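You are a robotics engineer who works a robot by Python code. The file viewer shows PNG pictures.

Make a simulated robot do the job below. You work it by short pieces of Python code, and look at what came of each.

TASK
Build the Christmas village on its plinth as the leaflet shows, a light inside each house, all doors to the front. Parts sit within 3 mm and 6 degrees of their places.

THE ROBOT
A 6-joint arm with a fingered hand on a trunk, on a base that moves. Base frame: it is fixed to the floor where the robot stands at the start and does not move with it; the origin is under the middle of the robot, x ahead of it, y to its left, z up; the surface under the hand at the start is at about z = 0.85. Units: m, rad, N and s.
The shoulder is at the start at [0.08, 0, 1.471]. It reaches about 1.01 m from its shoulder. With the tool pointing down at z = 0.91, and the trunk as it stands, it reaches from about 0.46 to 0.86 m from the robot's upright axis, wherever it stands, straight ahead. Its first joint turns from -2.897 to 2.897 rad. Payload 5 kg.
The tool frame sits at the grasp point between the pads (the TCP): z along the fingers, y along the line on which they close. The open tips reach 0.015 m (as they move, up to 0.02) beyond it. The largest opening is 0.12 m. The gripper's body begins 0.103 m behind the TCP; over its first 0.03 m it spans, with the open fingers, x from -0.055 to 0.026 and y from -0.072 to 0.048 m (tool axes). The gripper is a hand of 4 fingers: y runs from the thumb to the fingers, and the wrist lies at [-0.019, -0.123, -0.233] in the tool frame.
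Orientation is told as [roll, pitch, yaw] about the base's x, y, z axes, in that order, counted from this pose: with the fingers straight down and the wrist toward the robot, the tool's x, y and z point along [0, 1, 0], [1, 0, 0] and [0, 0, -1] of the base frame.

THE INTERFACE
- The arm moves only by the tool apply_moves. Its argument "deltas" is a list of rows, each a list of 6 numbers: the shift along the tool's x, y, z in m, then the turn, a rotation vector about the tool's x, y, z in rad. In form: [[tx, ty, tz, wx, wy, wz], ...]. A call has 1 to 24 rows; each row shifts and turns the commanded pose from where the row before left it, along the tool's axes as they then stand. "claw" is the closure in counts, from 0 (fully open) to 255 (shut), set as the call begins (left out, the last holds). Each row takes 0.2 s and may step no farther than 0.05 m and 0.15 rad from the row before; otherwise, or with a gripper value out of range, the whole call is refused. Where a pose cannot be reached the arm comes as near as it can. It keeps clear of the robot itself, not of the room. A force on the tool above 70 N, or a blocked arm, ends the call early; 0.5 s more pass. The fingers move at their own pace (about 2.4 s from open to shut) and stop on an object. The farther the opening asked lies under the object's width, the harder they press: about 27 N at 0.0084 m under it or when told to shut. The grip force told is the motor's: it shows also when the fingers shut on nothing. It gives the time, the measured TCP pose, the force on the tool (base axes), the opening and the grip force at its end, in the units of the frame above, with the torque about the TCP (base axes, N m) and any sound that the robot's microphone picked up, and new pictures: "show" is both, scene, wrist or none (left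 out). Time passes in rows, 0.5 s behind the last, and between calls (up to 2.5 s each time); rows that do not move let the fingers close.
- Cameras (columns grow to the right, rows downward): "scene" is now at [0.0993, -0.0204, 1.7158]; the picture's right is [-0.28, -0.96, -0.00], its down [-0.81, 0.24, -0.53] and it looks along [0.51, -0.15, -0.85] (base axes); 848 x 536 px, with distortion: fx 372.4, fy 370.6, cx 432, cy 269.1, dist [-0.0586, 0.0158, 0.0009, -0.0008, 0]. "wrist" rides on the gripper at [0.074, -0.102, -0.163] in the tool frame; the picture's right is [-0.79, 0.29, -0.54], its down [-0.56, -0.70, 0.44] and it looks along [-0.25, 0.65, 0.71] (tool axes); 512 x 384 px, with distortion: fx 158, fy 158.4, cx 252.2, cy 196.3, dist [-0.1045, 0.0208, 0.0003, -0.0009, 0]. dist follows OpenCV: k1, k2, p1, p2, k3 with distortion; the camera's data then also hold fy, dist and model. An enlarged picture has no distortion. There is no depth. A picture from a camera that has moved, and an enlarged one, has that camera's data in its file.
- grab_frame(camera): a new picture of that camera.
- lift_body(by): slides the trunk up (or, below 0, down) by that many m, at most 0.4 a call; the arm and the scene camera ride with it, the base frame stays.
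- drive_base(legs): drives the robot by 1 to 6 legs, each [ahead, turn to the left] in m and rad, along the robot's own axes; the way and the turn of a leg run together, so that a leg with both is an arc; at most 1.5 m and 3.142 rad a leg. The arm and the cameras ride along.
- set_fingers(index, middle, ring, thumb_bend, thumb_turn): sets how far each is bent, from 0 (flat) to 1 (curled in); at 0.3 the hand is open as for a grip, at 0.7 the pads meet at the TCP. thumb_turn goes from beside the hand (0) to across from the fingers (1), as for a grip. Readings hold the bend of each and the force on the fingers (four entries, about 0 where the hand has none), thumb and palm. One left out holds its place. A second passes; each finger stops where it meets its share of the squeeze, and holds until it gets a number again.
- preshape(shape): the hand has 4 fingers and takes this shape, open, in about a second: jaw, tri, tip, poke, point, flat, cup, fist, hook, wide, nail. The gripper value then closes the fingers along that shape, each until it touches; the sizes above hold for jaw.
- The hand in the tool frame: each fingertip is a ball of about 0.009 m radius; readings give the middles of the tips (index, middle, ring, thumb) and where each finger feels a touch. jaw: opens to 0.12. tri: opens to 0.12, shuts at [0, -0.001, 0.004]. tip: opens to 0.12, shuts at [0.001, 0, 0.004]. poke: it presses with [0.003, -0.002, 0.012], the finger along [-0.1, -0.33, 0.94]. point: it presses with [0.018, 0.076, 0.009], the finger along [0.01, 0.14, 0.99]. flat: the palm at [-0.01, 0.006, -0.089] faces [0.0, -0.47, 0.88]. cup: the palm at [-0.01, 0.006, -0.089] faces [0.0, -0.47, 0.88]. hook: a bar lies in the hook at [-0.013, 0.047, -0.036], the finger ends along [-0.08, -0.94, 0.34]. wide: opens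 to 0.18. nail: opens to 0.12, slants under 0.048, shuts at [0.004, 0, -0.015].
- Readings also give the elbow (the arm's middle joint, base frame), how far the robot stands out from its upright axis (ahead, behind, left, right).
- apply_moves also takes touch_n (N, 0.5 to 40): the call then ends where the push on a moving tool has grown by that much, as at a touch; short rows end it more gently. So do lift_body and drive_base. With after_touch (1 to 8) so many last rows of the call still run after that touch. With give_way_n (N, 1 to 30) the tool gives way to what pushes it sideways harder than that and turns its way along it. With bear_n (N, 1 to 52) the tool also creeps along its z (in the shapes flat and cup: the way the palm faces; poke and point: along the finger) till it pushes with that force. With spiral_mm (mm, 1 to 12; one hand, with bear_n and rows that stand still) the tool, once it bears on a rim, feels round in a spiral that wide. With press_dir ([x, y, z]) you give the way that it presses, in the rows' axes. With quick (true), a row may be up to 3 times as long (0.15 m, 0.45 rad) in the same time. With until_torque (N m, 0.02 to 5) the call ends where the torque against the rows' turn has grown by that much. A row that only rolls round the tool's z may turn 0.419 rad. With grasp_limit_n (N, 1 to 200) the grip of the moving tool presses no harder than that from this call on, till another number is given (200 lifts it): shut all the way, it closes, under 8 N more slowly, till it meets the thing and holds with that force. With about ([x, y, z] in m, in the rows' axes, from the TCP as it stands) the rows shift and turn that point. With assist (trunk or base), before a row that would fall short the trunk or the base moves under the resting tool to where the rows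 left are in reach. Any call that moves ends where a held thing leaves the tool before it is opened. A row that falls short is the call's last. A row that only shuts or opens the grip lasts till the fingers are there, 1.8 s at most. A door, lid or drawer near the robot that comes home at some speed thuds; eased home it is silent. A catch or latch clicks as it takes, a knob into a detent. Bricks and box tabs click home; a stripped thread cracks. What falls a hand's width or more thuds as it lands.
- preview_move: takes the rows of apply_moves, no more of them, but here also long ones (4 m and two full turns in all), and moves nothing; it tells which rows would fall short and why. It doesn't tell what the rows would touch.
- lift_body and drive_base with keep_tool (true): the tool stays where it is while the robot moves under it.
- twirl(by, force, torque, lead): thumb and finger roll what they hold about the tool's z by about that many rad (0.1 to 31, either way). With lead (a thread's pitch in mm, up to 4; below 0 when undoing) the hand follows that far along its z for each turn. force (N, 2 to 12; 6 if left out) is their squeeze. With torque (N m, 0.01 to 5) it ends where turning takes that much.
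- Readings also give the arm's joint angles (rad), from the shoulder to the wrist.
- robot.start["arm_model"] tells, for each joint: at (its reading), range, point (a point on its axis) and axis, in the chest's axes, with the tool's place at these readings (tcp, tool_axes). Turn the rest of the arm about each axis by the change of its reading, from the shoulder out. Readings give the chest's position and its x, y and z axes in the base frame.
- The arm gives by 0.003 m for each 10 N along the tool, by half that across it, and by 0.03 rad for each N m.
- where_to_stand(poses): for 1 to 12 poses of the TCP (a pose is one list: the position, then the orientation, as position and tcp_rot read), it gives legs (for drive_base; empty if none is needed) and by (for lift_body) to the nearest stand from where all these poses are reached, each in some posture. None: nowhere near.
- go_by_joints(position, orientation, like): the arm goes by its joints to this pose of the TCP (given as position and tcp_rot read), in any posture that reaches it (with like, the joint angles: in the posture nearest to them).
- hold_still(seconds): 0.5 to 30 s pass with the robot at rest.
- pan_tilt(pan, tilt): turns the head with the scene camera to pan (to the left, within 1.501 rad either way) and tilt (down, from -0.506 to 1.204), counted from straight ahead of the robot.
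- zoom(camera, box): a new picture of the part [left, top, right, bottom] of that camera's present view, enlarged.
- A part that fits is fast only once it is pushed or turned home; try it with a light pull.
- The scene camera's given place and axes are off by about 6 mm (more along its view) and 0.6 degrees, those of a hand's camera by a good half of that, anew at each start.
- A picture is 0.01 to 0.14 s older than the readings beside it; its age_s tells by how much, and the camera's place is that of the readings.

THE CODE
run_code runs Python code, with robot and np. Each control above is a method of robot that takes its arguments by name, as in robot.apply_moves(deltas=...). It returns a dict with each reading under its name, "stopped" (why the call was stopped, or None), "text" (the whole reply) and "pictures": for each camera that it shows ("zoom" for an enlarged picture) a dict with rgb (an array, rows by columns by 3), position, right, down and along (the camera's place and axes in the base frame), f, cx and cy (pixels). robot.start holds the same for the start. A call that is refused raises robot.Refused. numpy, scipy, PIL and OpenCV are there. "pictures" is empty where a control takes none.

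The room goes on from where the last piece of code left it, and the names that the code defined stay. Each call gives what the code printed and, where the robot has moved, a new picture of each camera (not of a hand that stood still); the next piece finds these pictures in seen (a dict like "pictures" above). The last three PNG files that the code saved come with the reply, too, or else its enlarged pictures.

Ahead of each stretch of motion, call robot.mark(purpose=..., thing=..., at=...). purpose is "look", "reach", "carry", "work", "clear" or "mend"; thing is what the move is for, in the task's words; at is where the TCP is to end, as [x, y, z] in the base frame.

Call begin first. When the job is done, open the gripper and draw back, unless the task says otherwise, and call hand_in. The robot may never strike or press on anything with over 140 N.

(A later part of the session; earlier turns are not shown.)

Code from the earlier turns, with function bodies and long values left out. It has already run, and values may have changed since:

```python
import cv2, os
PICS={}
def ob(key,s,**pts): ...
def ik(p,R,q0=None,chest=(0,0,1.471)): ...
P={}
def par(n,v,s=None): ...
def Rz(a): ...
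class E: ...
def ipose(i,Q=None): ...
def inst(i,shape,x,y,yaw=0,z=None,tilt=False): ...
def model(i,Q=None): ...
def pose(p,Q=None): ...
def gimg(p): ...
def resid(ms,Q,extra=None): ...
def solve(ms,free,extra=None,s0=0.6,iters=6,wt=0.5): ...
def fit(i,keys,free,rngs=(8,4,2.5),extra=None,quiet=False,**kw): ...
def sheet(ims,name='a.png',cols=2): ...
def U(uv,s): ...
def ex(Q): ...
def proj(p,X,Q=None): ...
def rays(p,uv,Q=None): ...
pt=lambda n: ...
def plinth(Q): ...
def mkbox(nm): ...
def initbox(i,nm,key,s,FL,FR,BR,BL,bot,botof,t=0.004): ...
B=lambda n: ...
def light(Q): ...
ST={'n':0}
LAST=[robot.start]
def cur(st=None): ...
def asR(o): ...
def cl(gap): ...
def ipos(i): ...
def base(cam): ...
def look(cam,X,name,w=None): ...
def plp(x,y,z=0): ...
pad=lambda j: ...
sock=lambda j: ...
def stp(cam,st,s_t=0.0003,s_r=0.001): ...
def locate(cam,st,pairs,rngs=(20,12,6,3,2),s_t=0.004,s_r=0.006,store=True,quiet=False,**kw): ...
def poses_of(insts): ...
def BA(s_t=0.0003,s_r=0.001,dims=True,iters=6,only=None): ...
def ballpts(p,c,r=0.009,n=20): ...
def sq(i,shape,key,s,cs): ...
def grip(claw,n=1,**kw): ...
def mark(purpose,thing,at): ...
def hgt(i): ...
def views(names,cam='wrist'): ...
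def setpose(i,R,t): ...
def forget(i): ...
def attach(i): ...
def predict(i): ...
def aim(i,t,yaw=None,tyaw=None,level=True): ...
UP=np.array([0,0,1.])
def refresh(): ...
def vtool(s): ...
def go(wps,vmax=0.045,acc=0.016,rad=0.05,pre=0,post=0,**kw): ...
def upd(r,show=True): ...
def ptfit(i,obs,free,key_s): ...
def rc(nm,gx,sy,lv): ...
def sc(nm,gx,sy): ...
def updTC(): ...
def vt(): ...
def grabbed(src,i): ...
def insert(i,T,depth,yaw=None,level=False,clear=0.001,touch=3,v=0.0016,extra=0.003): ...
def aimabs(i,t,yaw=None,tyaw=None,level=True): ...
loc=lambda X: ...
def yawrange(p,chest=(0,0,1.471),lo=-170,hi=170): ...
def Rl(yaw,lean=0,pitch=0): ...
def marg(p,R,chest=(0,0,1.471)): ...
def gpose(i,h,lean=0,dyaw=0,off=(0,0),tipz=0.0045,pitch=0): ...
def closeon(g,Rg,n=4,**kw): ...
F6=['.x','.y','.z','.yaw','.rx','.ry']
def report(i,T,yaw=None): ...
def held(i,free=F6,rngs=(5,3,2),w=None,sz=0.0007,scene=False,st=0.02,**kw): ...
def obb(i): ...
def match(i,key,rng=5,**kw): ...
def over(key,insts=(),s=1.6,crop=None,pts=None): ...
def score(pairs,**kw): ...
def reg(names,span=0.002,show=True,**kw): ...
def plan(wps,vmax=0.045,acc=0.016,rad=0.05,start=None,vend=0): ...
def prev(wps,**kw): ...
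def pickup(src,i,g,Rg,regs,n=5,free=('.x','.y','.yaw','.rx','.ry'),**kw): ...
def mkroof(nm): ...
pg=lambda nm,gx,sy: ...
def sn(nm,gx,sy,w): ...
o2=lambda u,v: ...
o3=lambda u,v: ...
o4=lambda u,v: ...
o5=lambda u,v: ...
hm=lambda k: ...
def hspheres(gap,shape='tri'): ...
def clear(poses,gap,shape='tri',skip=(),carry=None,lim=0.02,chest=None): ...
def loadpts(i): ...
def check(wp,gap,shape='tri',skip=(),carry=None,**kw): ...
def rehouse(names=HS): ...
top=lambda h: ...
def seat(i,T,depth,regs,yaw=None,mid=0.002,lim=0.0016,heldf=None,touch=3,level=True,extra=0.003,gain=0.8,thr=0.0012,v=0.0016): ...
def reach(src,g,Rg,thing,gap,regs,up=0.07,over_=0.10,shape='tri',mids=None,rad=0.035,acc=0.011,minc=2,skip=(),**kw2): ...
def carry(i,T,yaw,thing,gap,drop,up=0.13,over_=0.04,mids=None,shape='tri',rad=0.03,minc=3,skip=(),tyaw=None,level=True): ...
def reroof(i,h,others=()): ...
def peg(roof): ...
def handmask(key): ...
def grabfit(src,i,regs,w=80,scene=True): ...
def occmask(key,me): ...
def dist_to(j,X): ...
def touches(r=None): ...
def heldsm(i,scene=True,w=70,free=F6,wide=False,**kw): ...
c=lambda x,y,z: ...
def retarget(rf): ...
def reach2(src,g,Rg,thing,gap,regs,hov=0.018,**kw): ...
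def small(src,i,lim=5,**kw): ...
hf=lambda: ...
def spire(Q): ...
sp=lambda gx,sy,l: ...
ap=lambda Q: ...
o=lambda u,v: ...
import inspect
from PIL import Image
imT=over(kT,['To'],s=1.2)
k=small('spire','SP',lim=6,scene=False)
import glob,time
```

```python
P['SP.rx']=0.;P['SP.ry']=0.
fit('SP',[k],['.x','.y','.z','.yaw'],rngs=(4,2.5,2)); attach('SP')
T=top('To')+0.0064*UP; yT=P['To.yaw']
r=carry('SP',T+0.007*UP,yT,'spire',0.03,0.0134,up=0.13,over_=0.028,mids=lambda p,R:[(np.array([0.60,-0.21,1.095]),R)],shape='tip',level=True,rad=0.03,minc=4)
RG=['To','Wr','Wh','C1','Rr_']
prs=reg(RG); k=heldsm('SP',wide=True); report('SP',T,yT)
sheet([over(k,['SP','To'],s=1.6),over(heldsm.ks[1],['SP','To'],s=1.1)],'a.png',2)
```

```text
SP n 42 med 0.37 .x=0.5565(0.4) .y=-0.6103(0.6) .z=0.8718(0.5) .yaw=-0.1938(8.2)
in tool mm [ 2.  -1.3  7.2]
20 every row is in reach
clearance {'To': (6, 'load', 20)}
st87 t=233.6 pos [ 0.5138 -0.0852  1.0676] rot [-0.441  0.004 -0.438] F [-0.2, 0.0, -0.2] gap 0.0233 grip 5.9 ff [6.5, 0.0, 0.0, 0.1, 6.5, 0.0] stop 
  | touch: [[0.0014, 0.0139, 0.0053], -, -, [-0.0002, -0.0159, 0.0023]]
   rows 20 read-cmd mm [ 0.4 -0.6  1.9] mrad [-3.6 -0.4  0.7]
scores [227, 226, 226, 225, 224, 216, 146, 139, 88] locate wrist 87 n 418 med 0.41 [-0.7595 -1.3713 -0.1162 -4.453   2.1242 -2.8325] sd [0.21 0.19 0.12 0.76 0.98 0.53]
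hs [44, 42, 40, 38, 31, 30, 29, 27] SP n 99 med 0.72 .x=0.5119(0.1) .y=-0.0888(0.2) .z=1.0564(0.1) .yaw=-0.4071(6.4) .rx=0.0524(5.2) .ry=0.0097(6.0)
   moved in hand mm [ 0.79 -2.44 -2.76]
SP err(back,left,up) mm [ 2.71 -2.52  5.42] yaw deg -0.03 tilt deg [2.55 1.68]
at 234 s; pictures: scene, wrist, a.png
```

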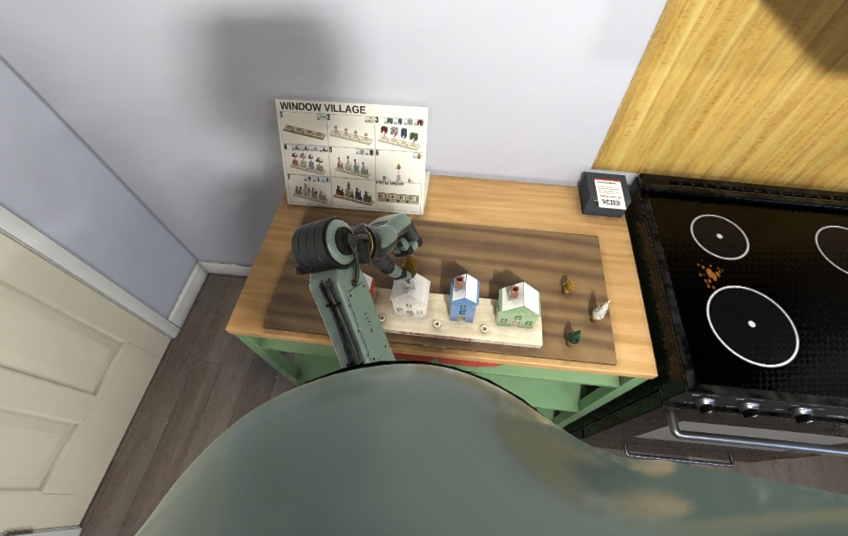

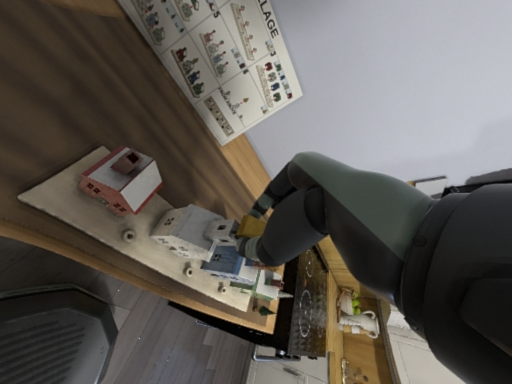

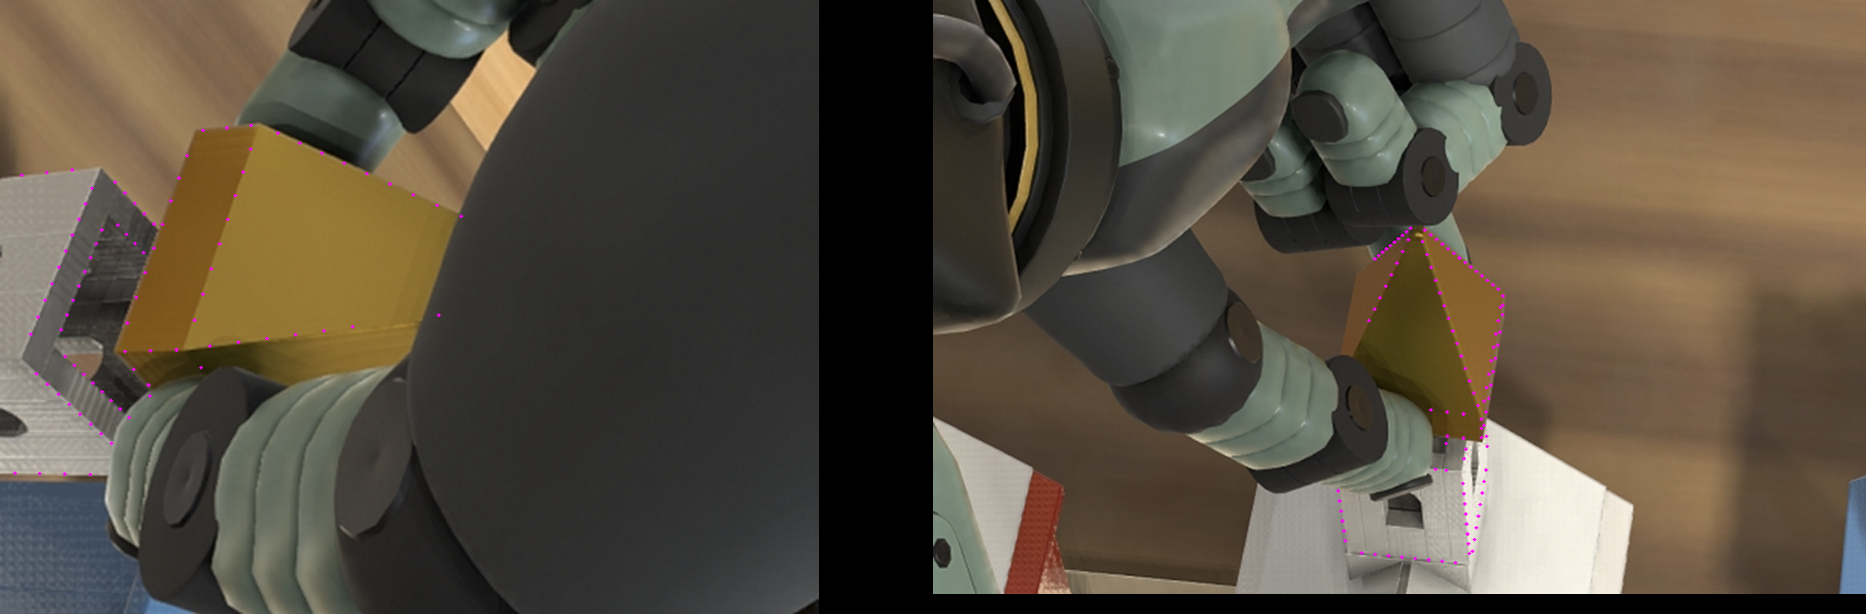

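```python
k2=look('scene',ipos('SP')+0.015*UP,'SPz',w=60); k3=look('wrist',ipos('SP')+0.008*UP,'SPz',w=60)
Image.fromarray(cv2.resize(PICS[k2]['rgb'],None,fx=2,fy=2,interpolation=cv2.INTER_CUBIC)).save('a.png')
Image.fromarray(cv2.resize(PICS[k3]['rgb'],None,fx=3,fy=3,interpolation=cv2.INTER_CUBIC)).save('b.png')
print(k2,k3,[ (kk,P[kk]) for kk in stp('scene',ST['n']) if kk in P], LAST[0]['chest position'], LAST[0]['head pan, tilt'])
```

```text
s87_SPz w87_SPz [('scene@87.tx', 0.0), ('scene@87.ty', 0.0), ('scene@87.tz', 0.0), ('scene@87.rx', 0.0), ('scene@87.ry', 0.0), ('scene@87.rz', 0.0)] [0.0007, 0.0002, 1.471] [-0.284, 1.011]
at 234 s; pictures: a.png, b.png
```

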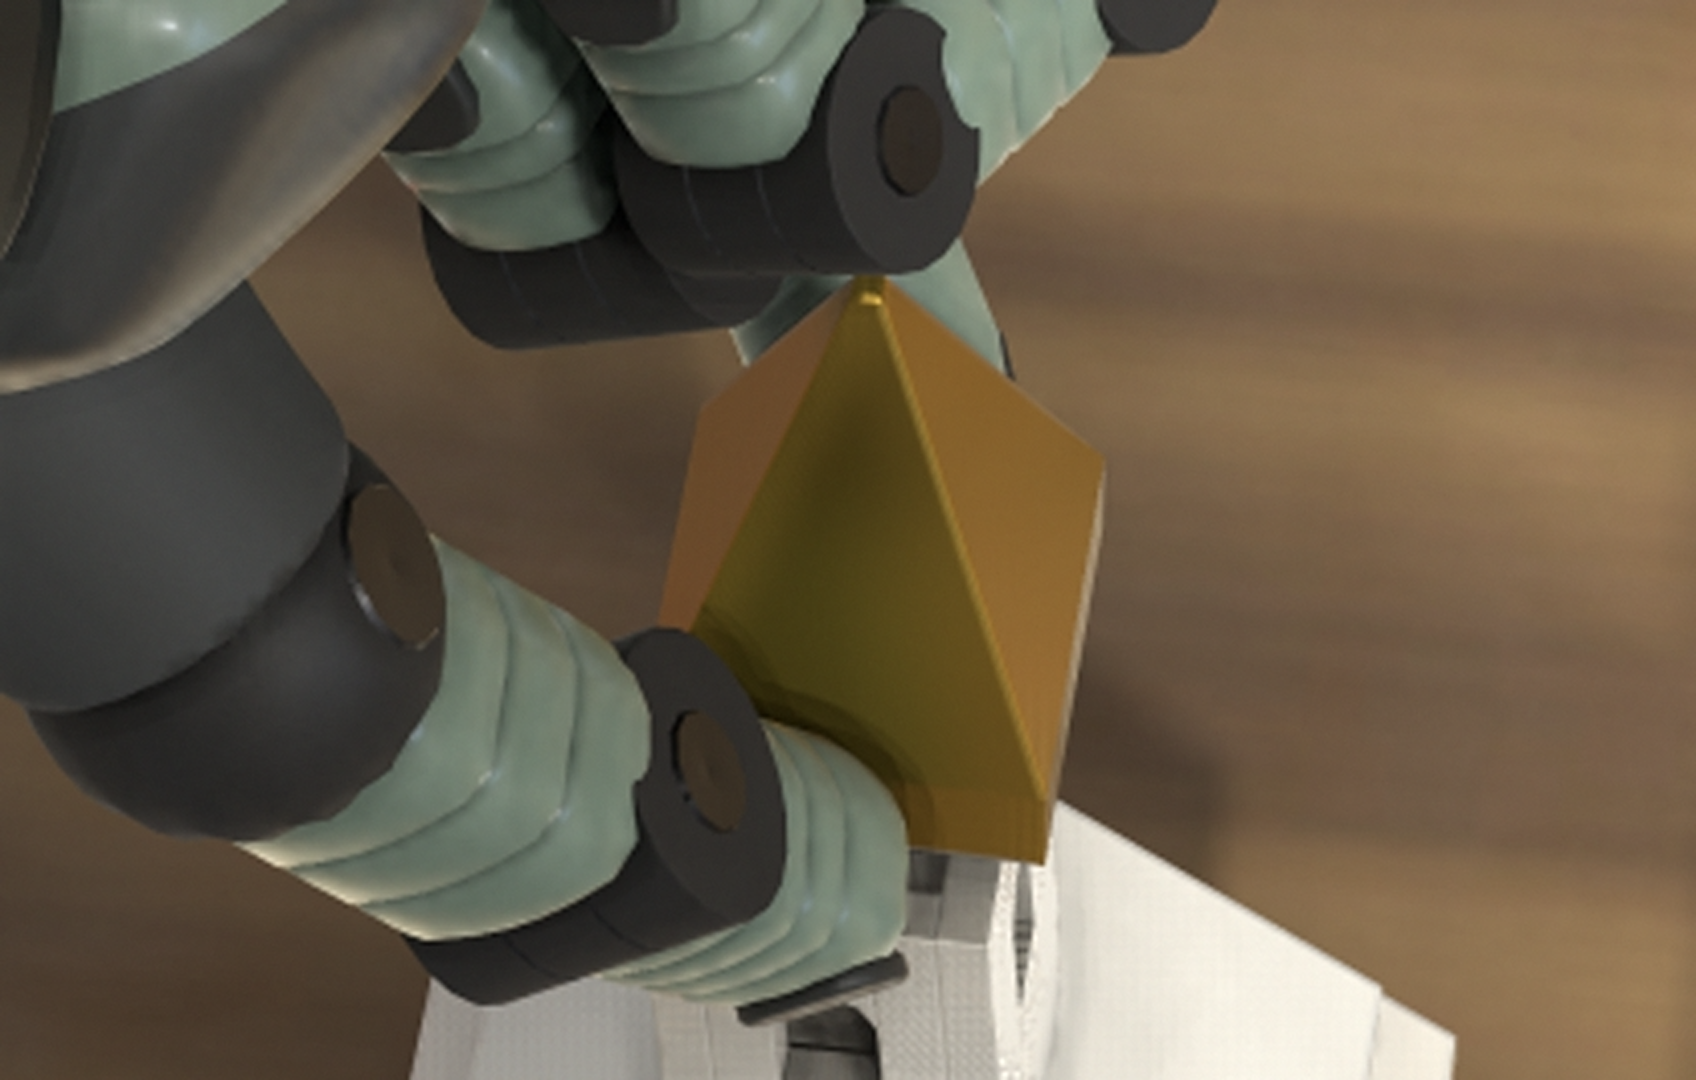

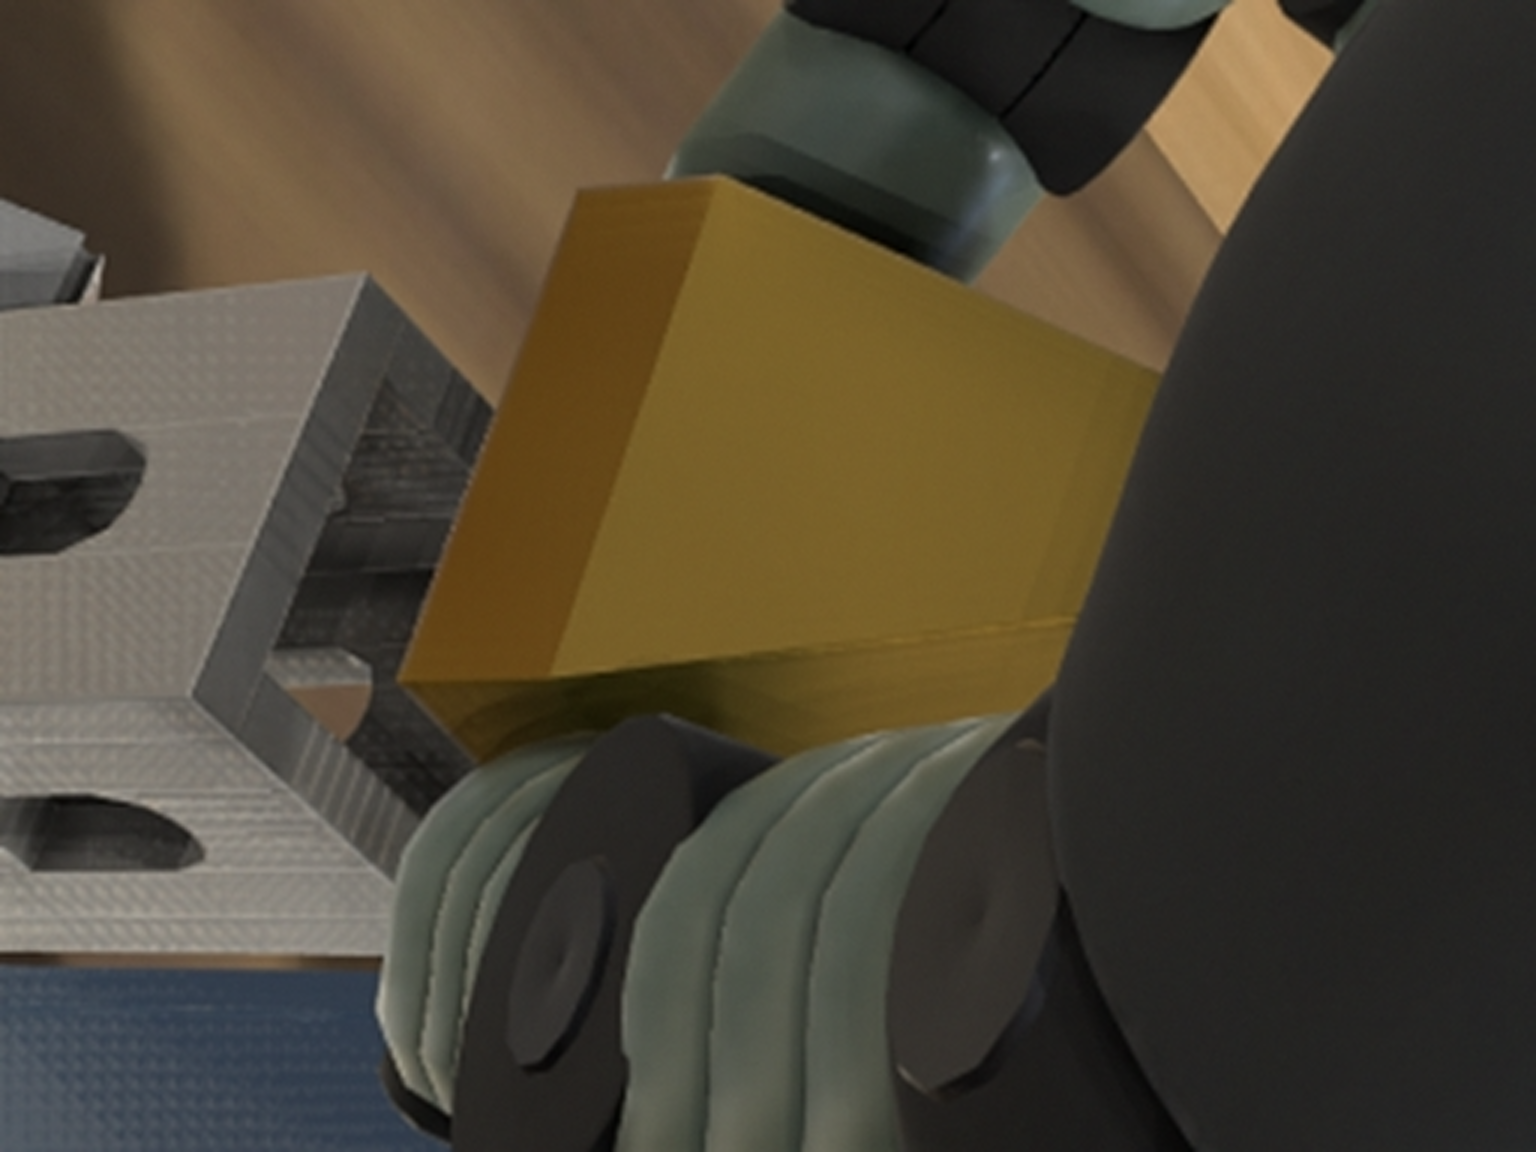

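```python
def cn(sx,sy,top_): return lambda Q:(sx*Q['Sp.dx']/2,sy*Q['Sp.dx']/2,Q['Sp.b'] if top_ else 0)
obs=[(k3,3,cn(1,1,0),(580,190)),(k3,3,cn(1,1,1),(720,175)),(k3,3,cn(-1,1,0),(398,681)),(k3,3,cn(-1,1,1),(550,677)),
     (k2,2,cn(1,1,1),(702,408)),(k2,2,cn(1,-1,1),(1106,461)),(k2,2,cn(-1,-1,1),(1050,802)),(k2,2,cn(-1,-1,0),(1045,866)),(k2,2,lambda Q:(0,0,Q['Sp.h']),(871,287))]
ptfit('SP',obs,F6+['Sp.dx','Sp.b','Sp.h'],0); report('SP',T,yT)
P['Sp.dy']=P['Sp.dx']; P['Sp.a']=0.001
sheet([over(k3,['SP','To'],s=1.7),over(k2,['SP','To'],s=1.15)],'a.png',2)
```

```text
SP rms 0.60 SP.x=0.5118(0.1) SP.y=-0.0890(0.1) SP.z=1.0561(0.2) SP.yaw=-0.4110(3.6) SP.rx=0.0563(3.6) SP.ry=-0.0000(6.6) Sp.dx=0.0300(0.1) Sp.b=0.0088(0.2) Sp.h=0.0486(0.5)
SP err(back,left,up) mm [ 2.73 -2.77  5.13] yaw deg -0.25 tilt deg [2.97 1.26]
at 234 s; pictures: a.png
```

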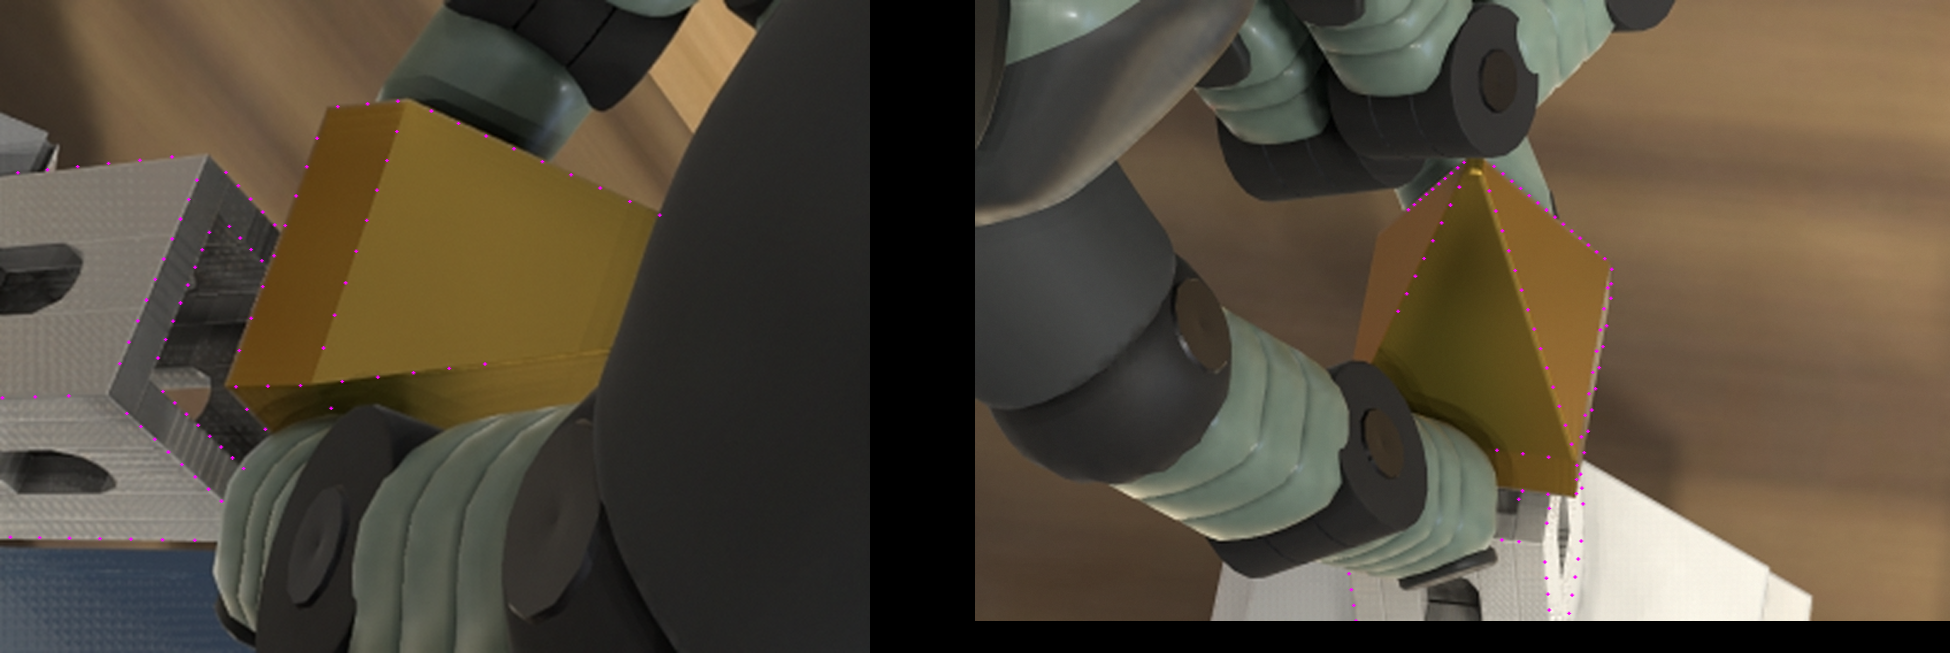

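```python
k=seat('SP',T,0.0064,RG,yaw=yT,heldf=lambda:heldsm('SP'),touch=2.5,gain=0.85)
k2=look('scene',ipos('SP')+0.015*UP,'SPz',w=60)
sheet([over(k,['SP','To'],s=1.7),over(k2,['SP','To'],s=1.15)],'a.png',2)
```

```text
in tool mm [ 1.  -0.1 12.2]
st88 t=235.7 pos [ 0.5121 -0.0816  1.0612] rot [-0.49  -0.019 -0.44 ] F [0.0, -0.4, -0.2] gap 0.0213 grip 5.7 ff [6.5, 0.0, 0.0, 0.0, 6.5, 0.0] stop 
  | touch: [[0.0002, 0.0135, 0.0053], -, -, [0.0017, -0.0163, 0.0035]]
   rows 9 read-cmd mm [-0.  -0.6 -1.1] mrad [-1.4 -0.4 -6.1]
scores [203, 198, 179, 138, 112, 95, 77, 72, 72] locate wrist 88 n 390 med 0.46 [ 0.0805 -0.3587  0.596  -4.4389  2.6545 -0.2438] sd [0.22 0.21 0.12 0.79 1.   0.7 ]
hs [80, 78, 77, 77, 69, 60] SP n 118 med 0.27 .x=0.5093(0.1) .y=-0.0867(0.1) .z=1.0509(0.1) .yaw=-0.4205(3.2) .rx=-0.0201(2.8) .ry=-0.0377(3.5)
   moved in hand mm [ 0.55  0.   -0.63]
SP err(back,left,up) mm [-0.5  -1.58 -0.13] yaw deg -0.79 tilt deg [-0.22 -2.44]
in tool mm [-0.3 -0.6 11.8]
too far off; not inserting
at 236 s; pictures: scene, wrist, a.png
```

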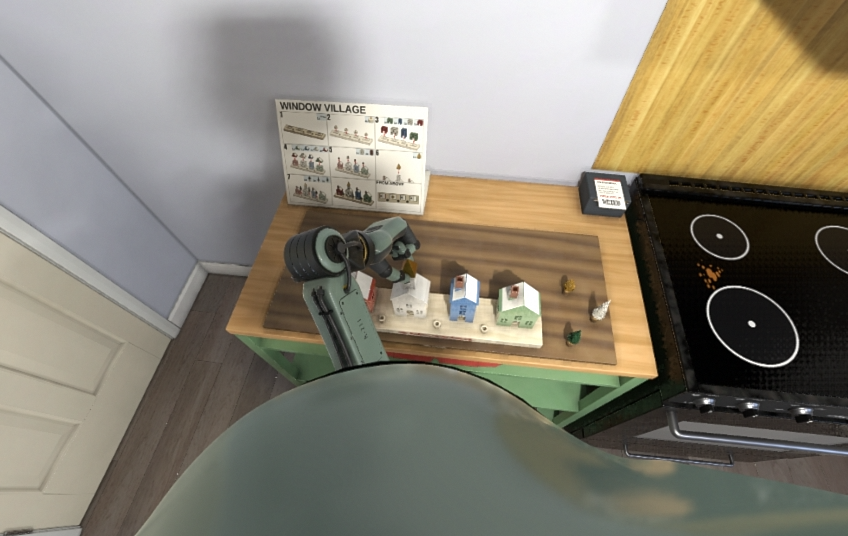

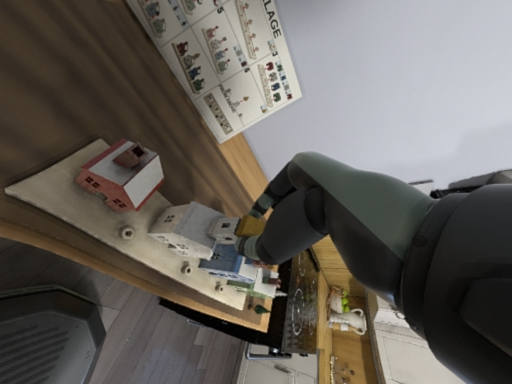

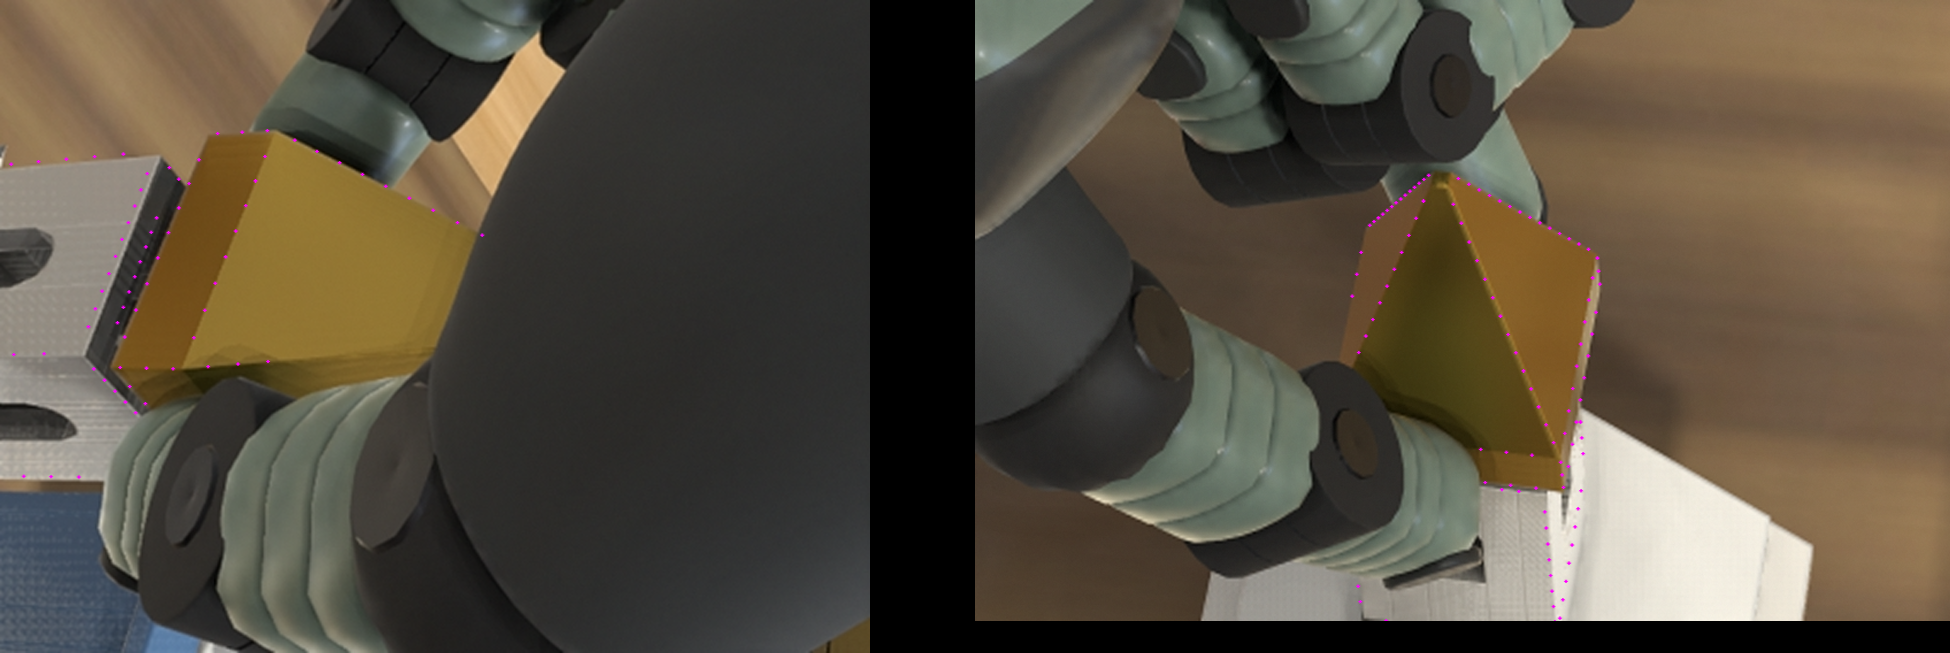

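```python
kw_=look('wrist',ipos('To')+0.012*UP,'Toz',w=80); ks_=look('scene',ipos('To')+0.015*UP,'Toz',w=70)
Image.fromarray(over(kw_,['To','Wr','SP'],s=3)).save('a.png'); Image.fromarray(over(ks_,['To','Wr','Wh'],s=2)).save('b.png')
print(robot.hold_still.__doc__ if False else '', LAST[0]['contact_force'], LAST[0]['torque'], LAST[0]['fingertips'])
```

```text
[0.0, -0.4, -0.2] [0.02, 0.02, 0.0] [[0.001, 0.0204, 0.0047], [-0.011, -0.0034, -0.0684], [-0.0318, -0.0049, -0.0775], [0.0005, -0.0241, 0.0045]]
at 236 s; pictures: a.png, b.png
```

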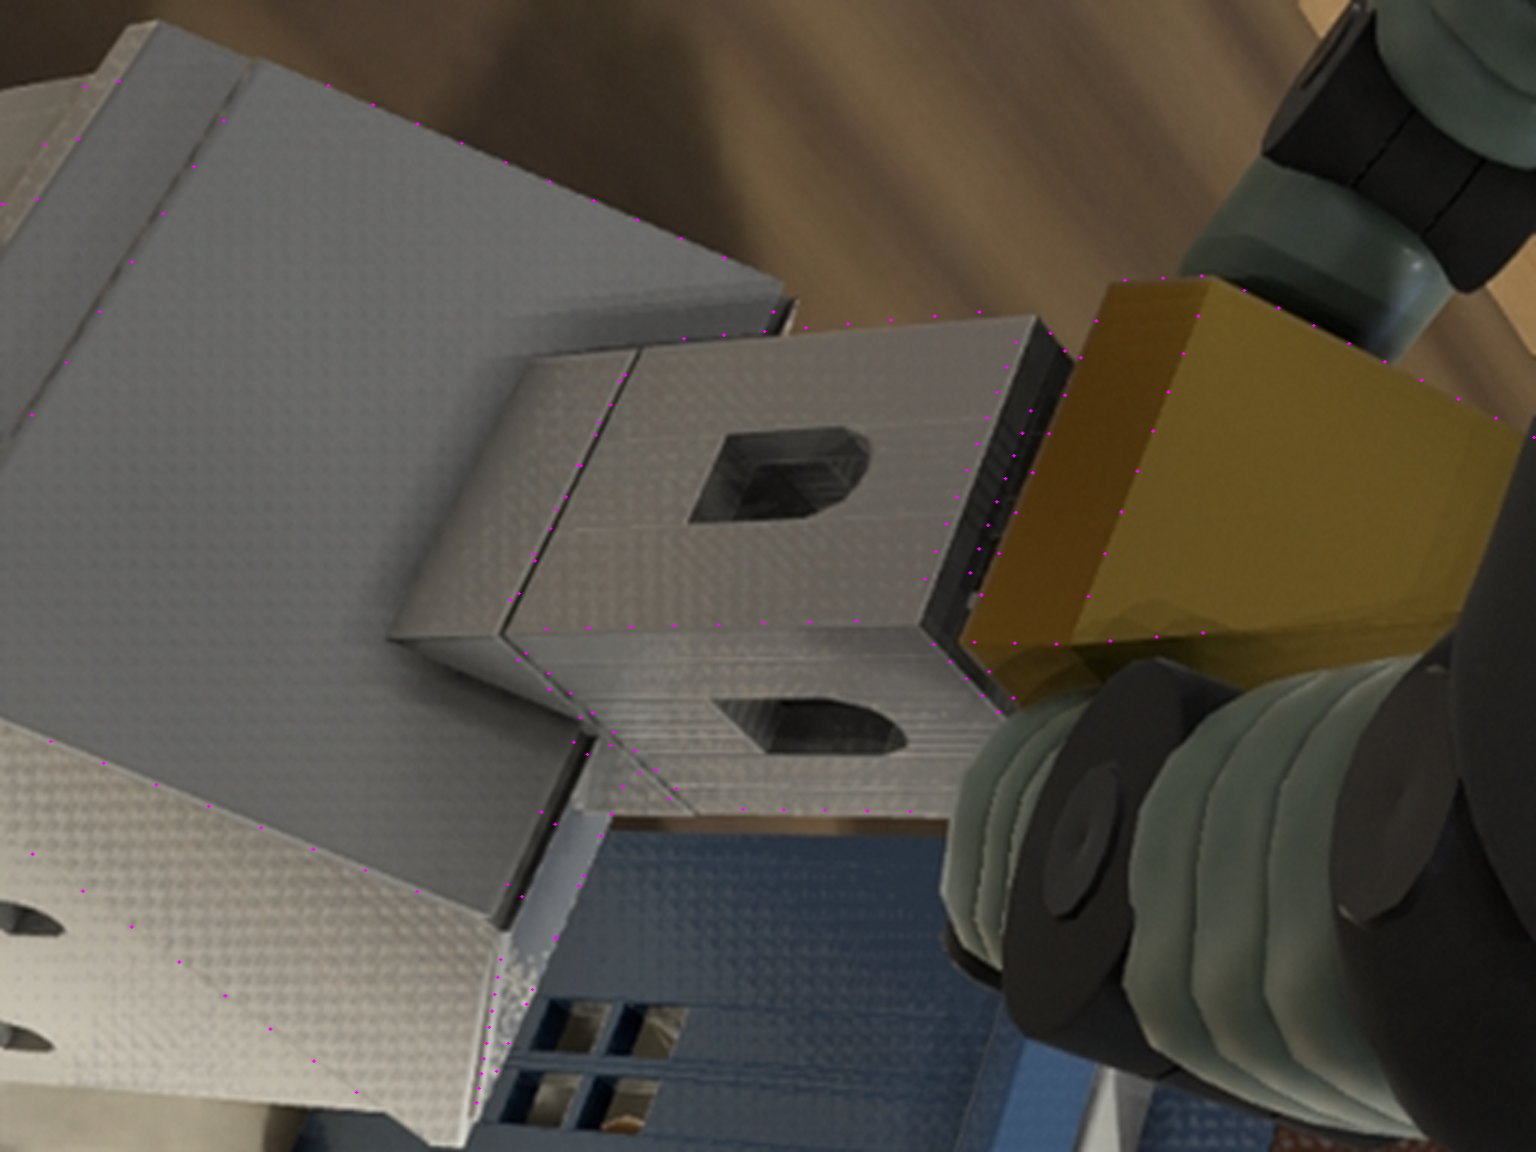

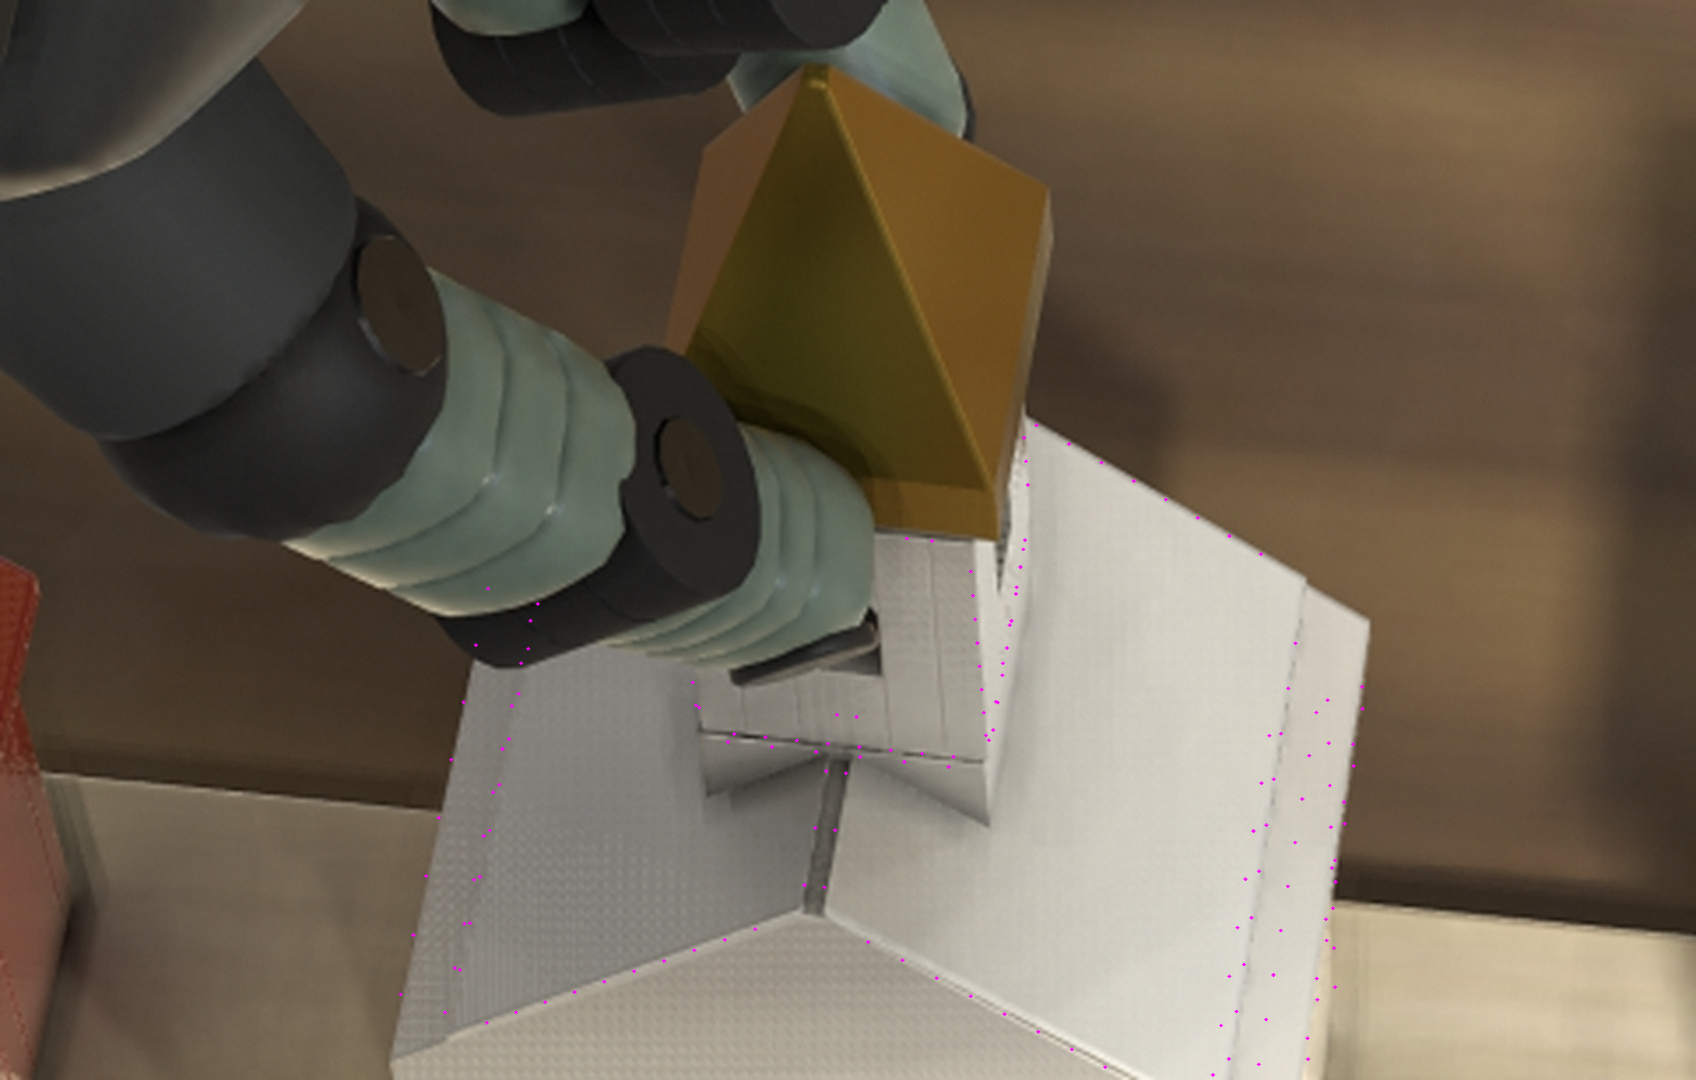

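```python
p0=ipos('To')
prs=reg(['Wr','Wh','C1','Rr_'])
fit('To',[kw_,ks_],['.x','.y','.yaw'],rngs=(6,4,2.5)); forget('To'); print((ipos('To')-p0)*1000)
k=heldsm('SP'); T=top('To')+0.0064*UP; yT=P['To.yaw']; report('SP',T,yT); attach('SP')
sheet([over(kw_,['To','SP'],s=1.9),over(ks_,['To','SP'],s=1.15)],'a.png',2)
```

```text
scores [200, 199, 198, 182, 104, 102, 72, 72, 65] locate wrist 88 n 331 med 0.37 [ 0.0942 -0.1812  0.2504 -4.5703  3.3834  1.1046] sd [0.24 0.25 0.16 0.85 1.08 0.97]
To n 93 med 0.69 .x=0.5098(0.1) .y=-0.0859(0.1) .yaw=-0.4081(5.3)
[-0.5857 -0.4646  0.    ]
hs [73, 73, 70, 70, 69, 68] SP n 115 med 0.33 .x=0.5090(0.1) .y=-0.0866(0.1) .z=1.0511(0.1) .yaw=-0.4206(3.4) .rx=-0.0199(2.9) .ry=-0.0354(3.6)
   moved in hand mm [ 0.03 -0.07  0.01]
SP err(back,left,up) mm [-0.43 -0.95  0.12] yaw deg -0.72 tilt deg [-0.26 -2.31]
in tool mm [-0.4 -0.8 11.6]
at 236 s; pictures: a.png
```

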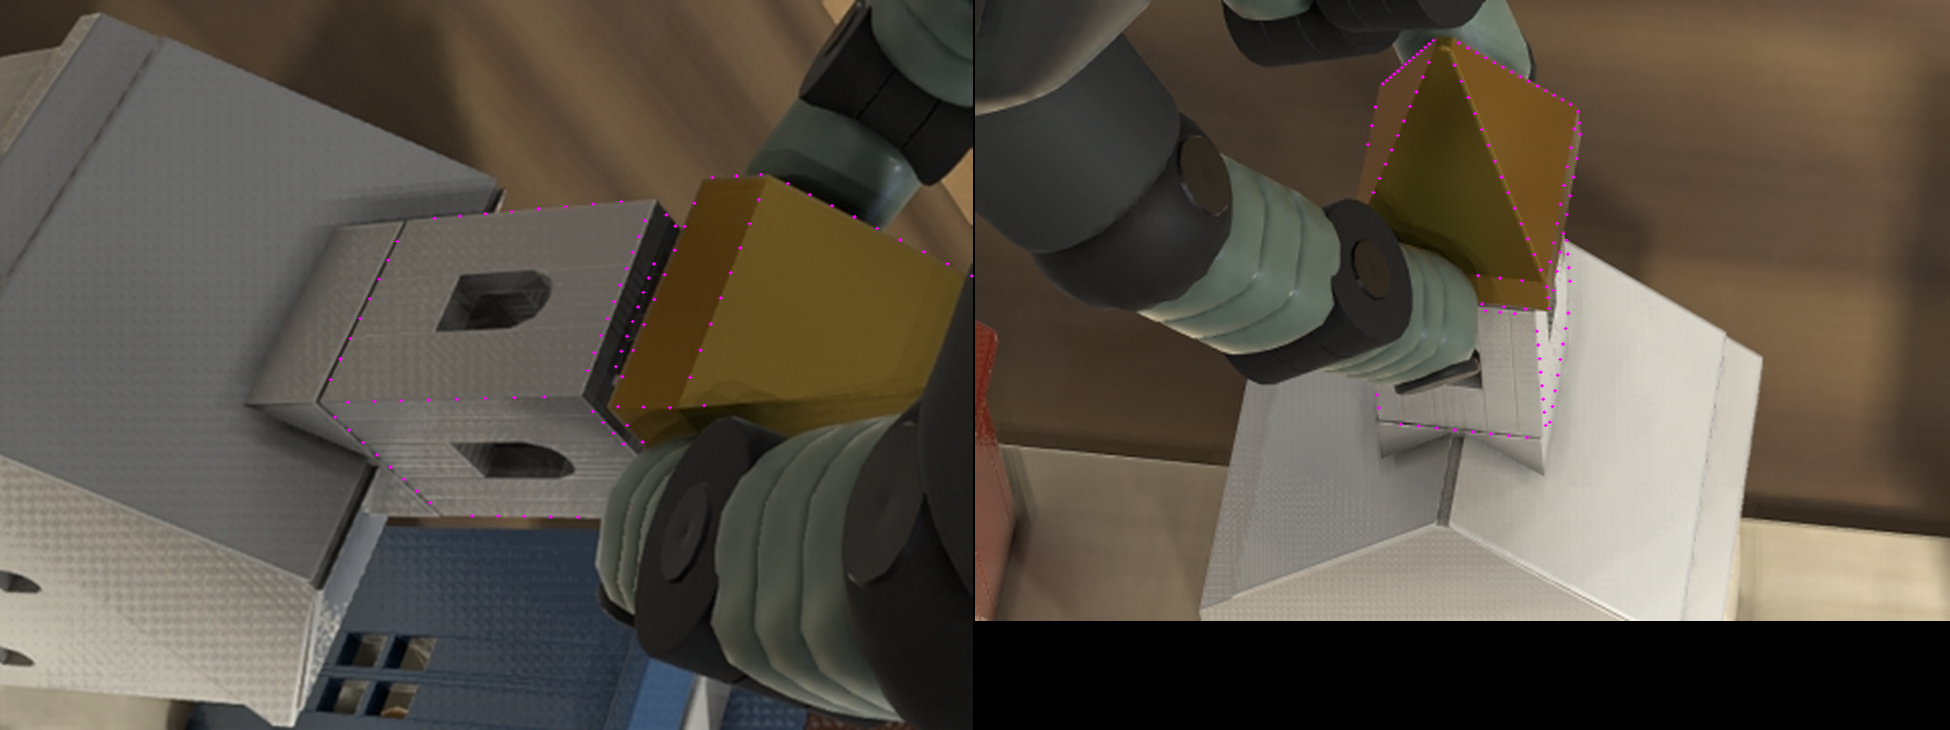

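```python
e=ipos('SP')-T
r=insert('SP',T+0.1*e*[1,1,0],0.0064,yaw=yT,level=True,clear=0.0005,touch=2.5,extra=0.003)
prs=reg(['Wr','Wh','C1','Rr_']); k=heldsm('SP'); report('SP',T,yT)
kw_=look('wrist',ipos('To')+0.022*UP,'Toz',w=80); ks_=look('scene',ipos('To')+0.025*UP,'Toz',w=70)
sheet([over(kw_,['To','SP'],s=1.9),over(ks_,['To','SP'],s=1.15)],'a.png',2)
```

```text
st89 t=239.5 pos [ 0.5137 -0.0801  1.0558] rot [-0.487  0.018 -0.429] F [0.0, -0.8, -0.2] gap 0.0214 grip 5.3 ff [6.9, 0.1, 0.1, 0.0, 6.8, 0.0] stop stopped in row 16: the force on the tool changed by as much as was asked
  | touch: [[0.0016, 0.0137, 0.0052], -, -, [0.0001, -0.0157, 0.0038]]
   rows 16 read-cmd mm [0.6 0.4 0. ] mrad [-3.  -3.6 -7.5]
scores [180, 180, 179, 177, 176, 167, 82, 80, 71] locate wrist 89 n 327 med 0.42 [-0.3321  0.0756 -0.7961 -3.2907  3.1577  0.032 ] sd [0.24 0.25 0.16 0.86 1.1  0.99]
hs [76, 76, 75, 75, 70, 52] SP n 112 med 0.27 .x=0.5104(0.1) .y=-0.0842(0.1) .z=1.0456(0.1) .yaw=-0.3930(3.5) .rx=-0.0161(3.0) .ry=0.0050(3.8)
   moved in hand mm [-0.2  -0.41  0.47]
SP err(back,left,up) mm [-0.1   1.74 -5.45] yaw deg 0.87 tilt deg [-0.96 -0.1 ]
at 239 s; pictures: scene, wrist, a.png
```

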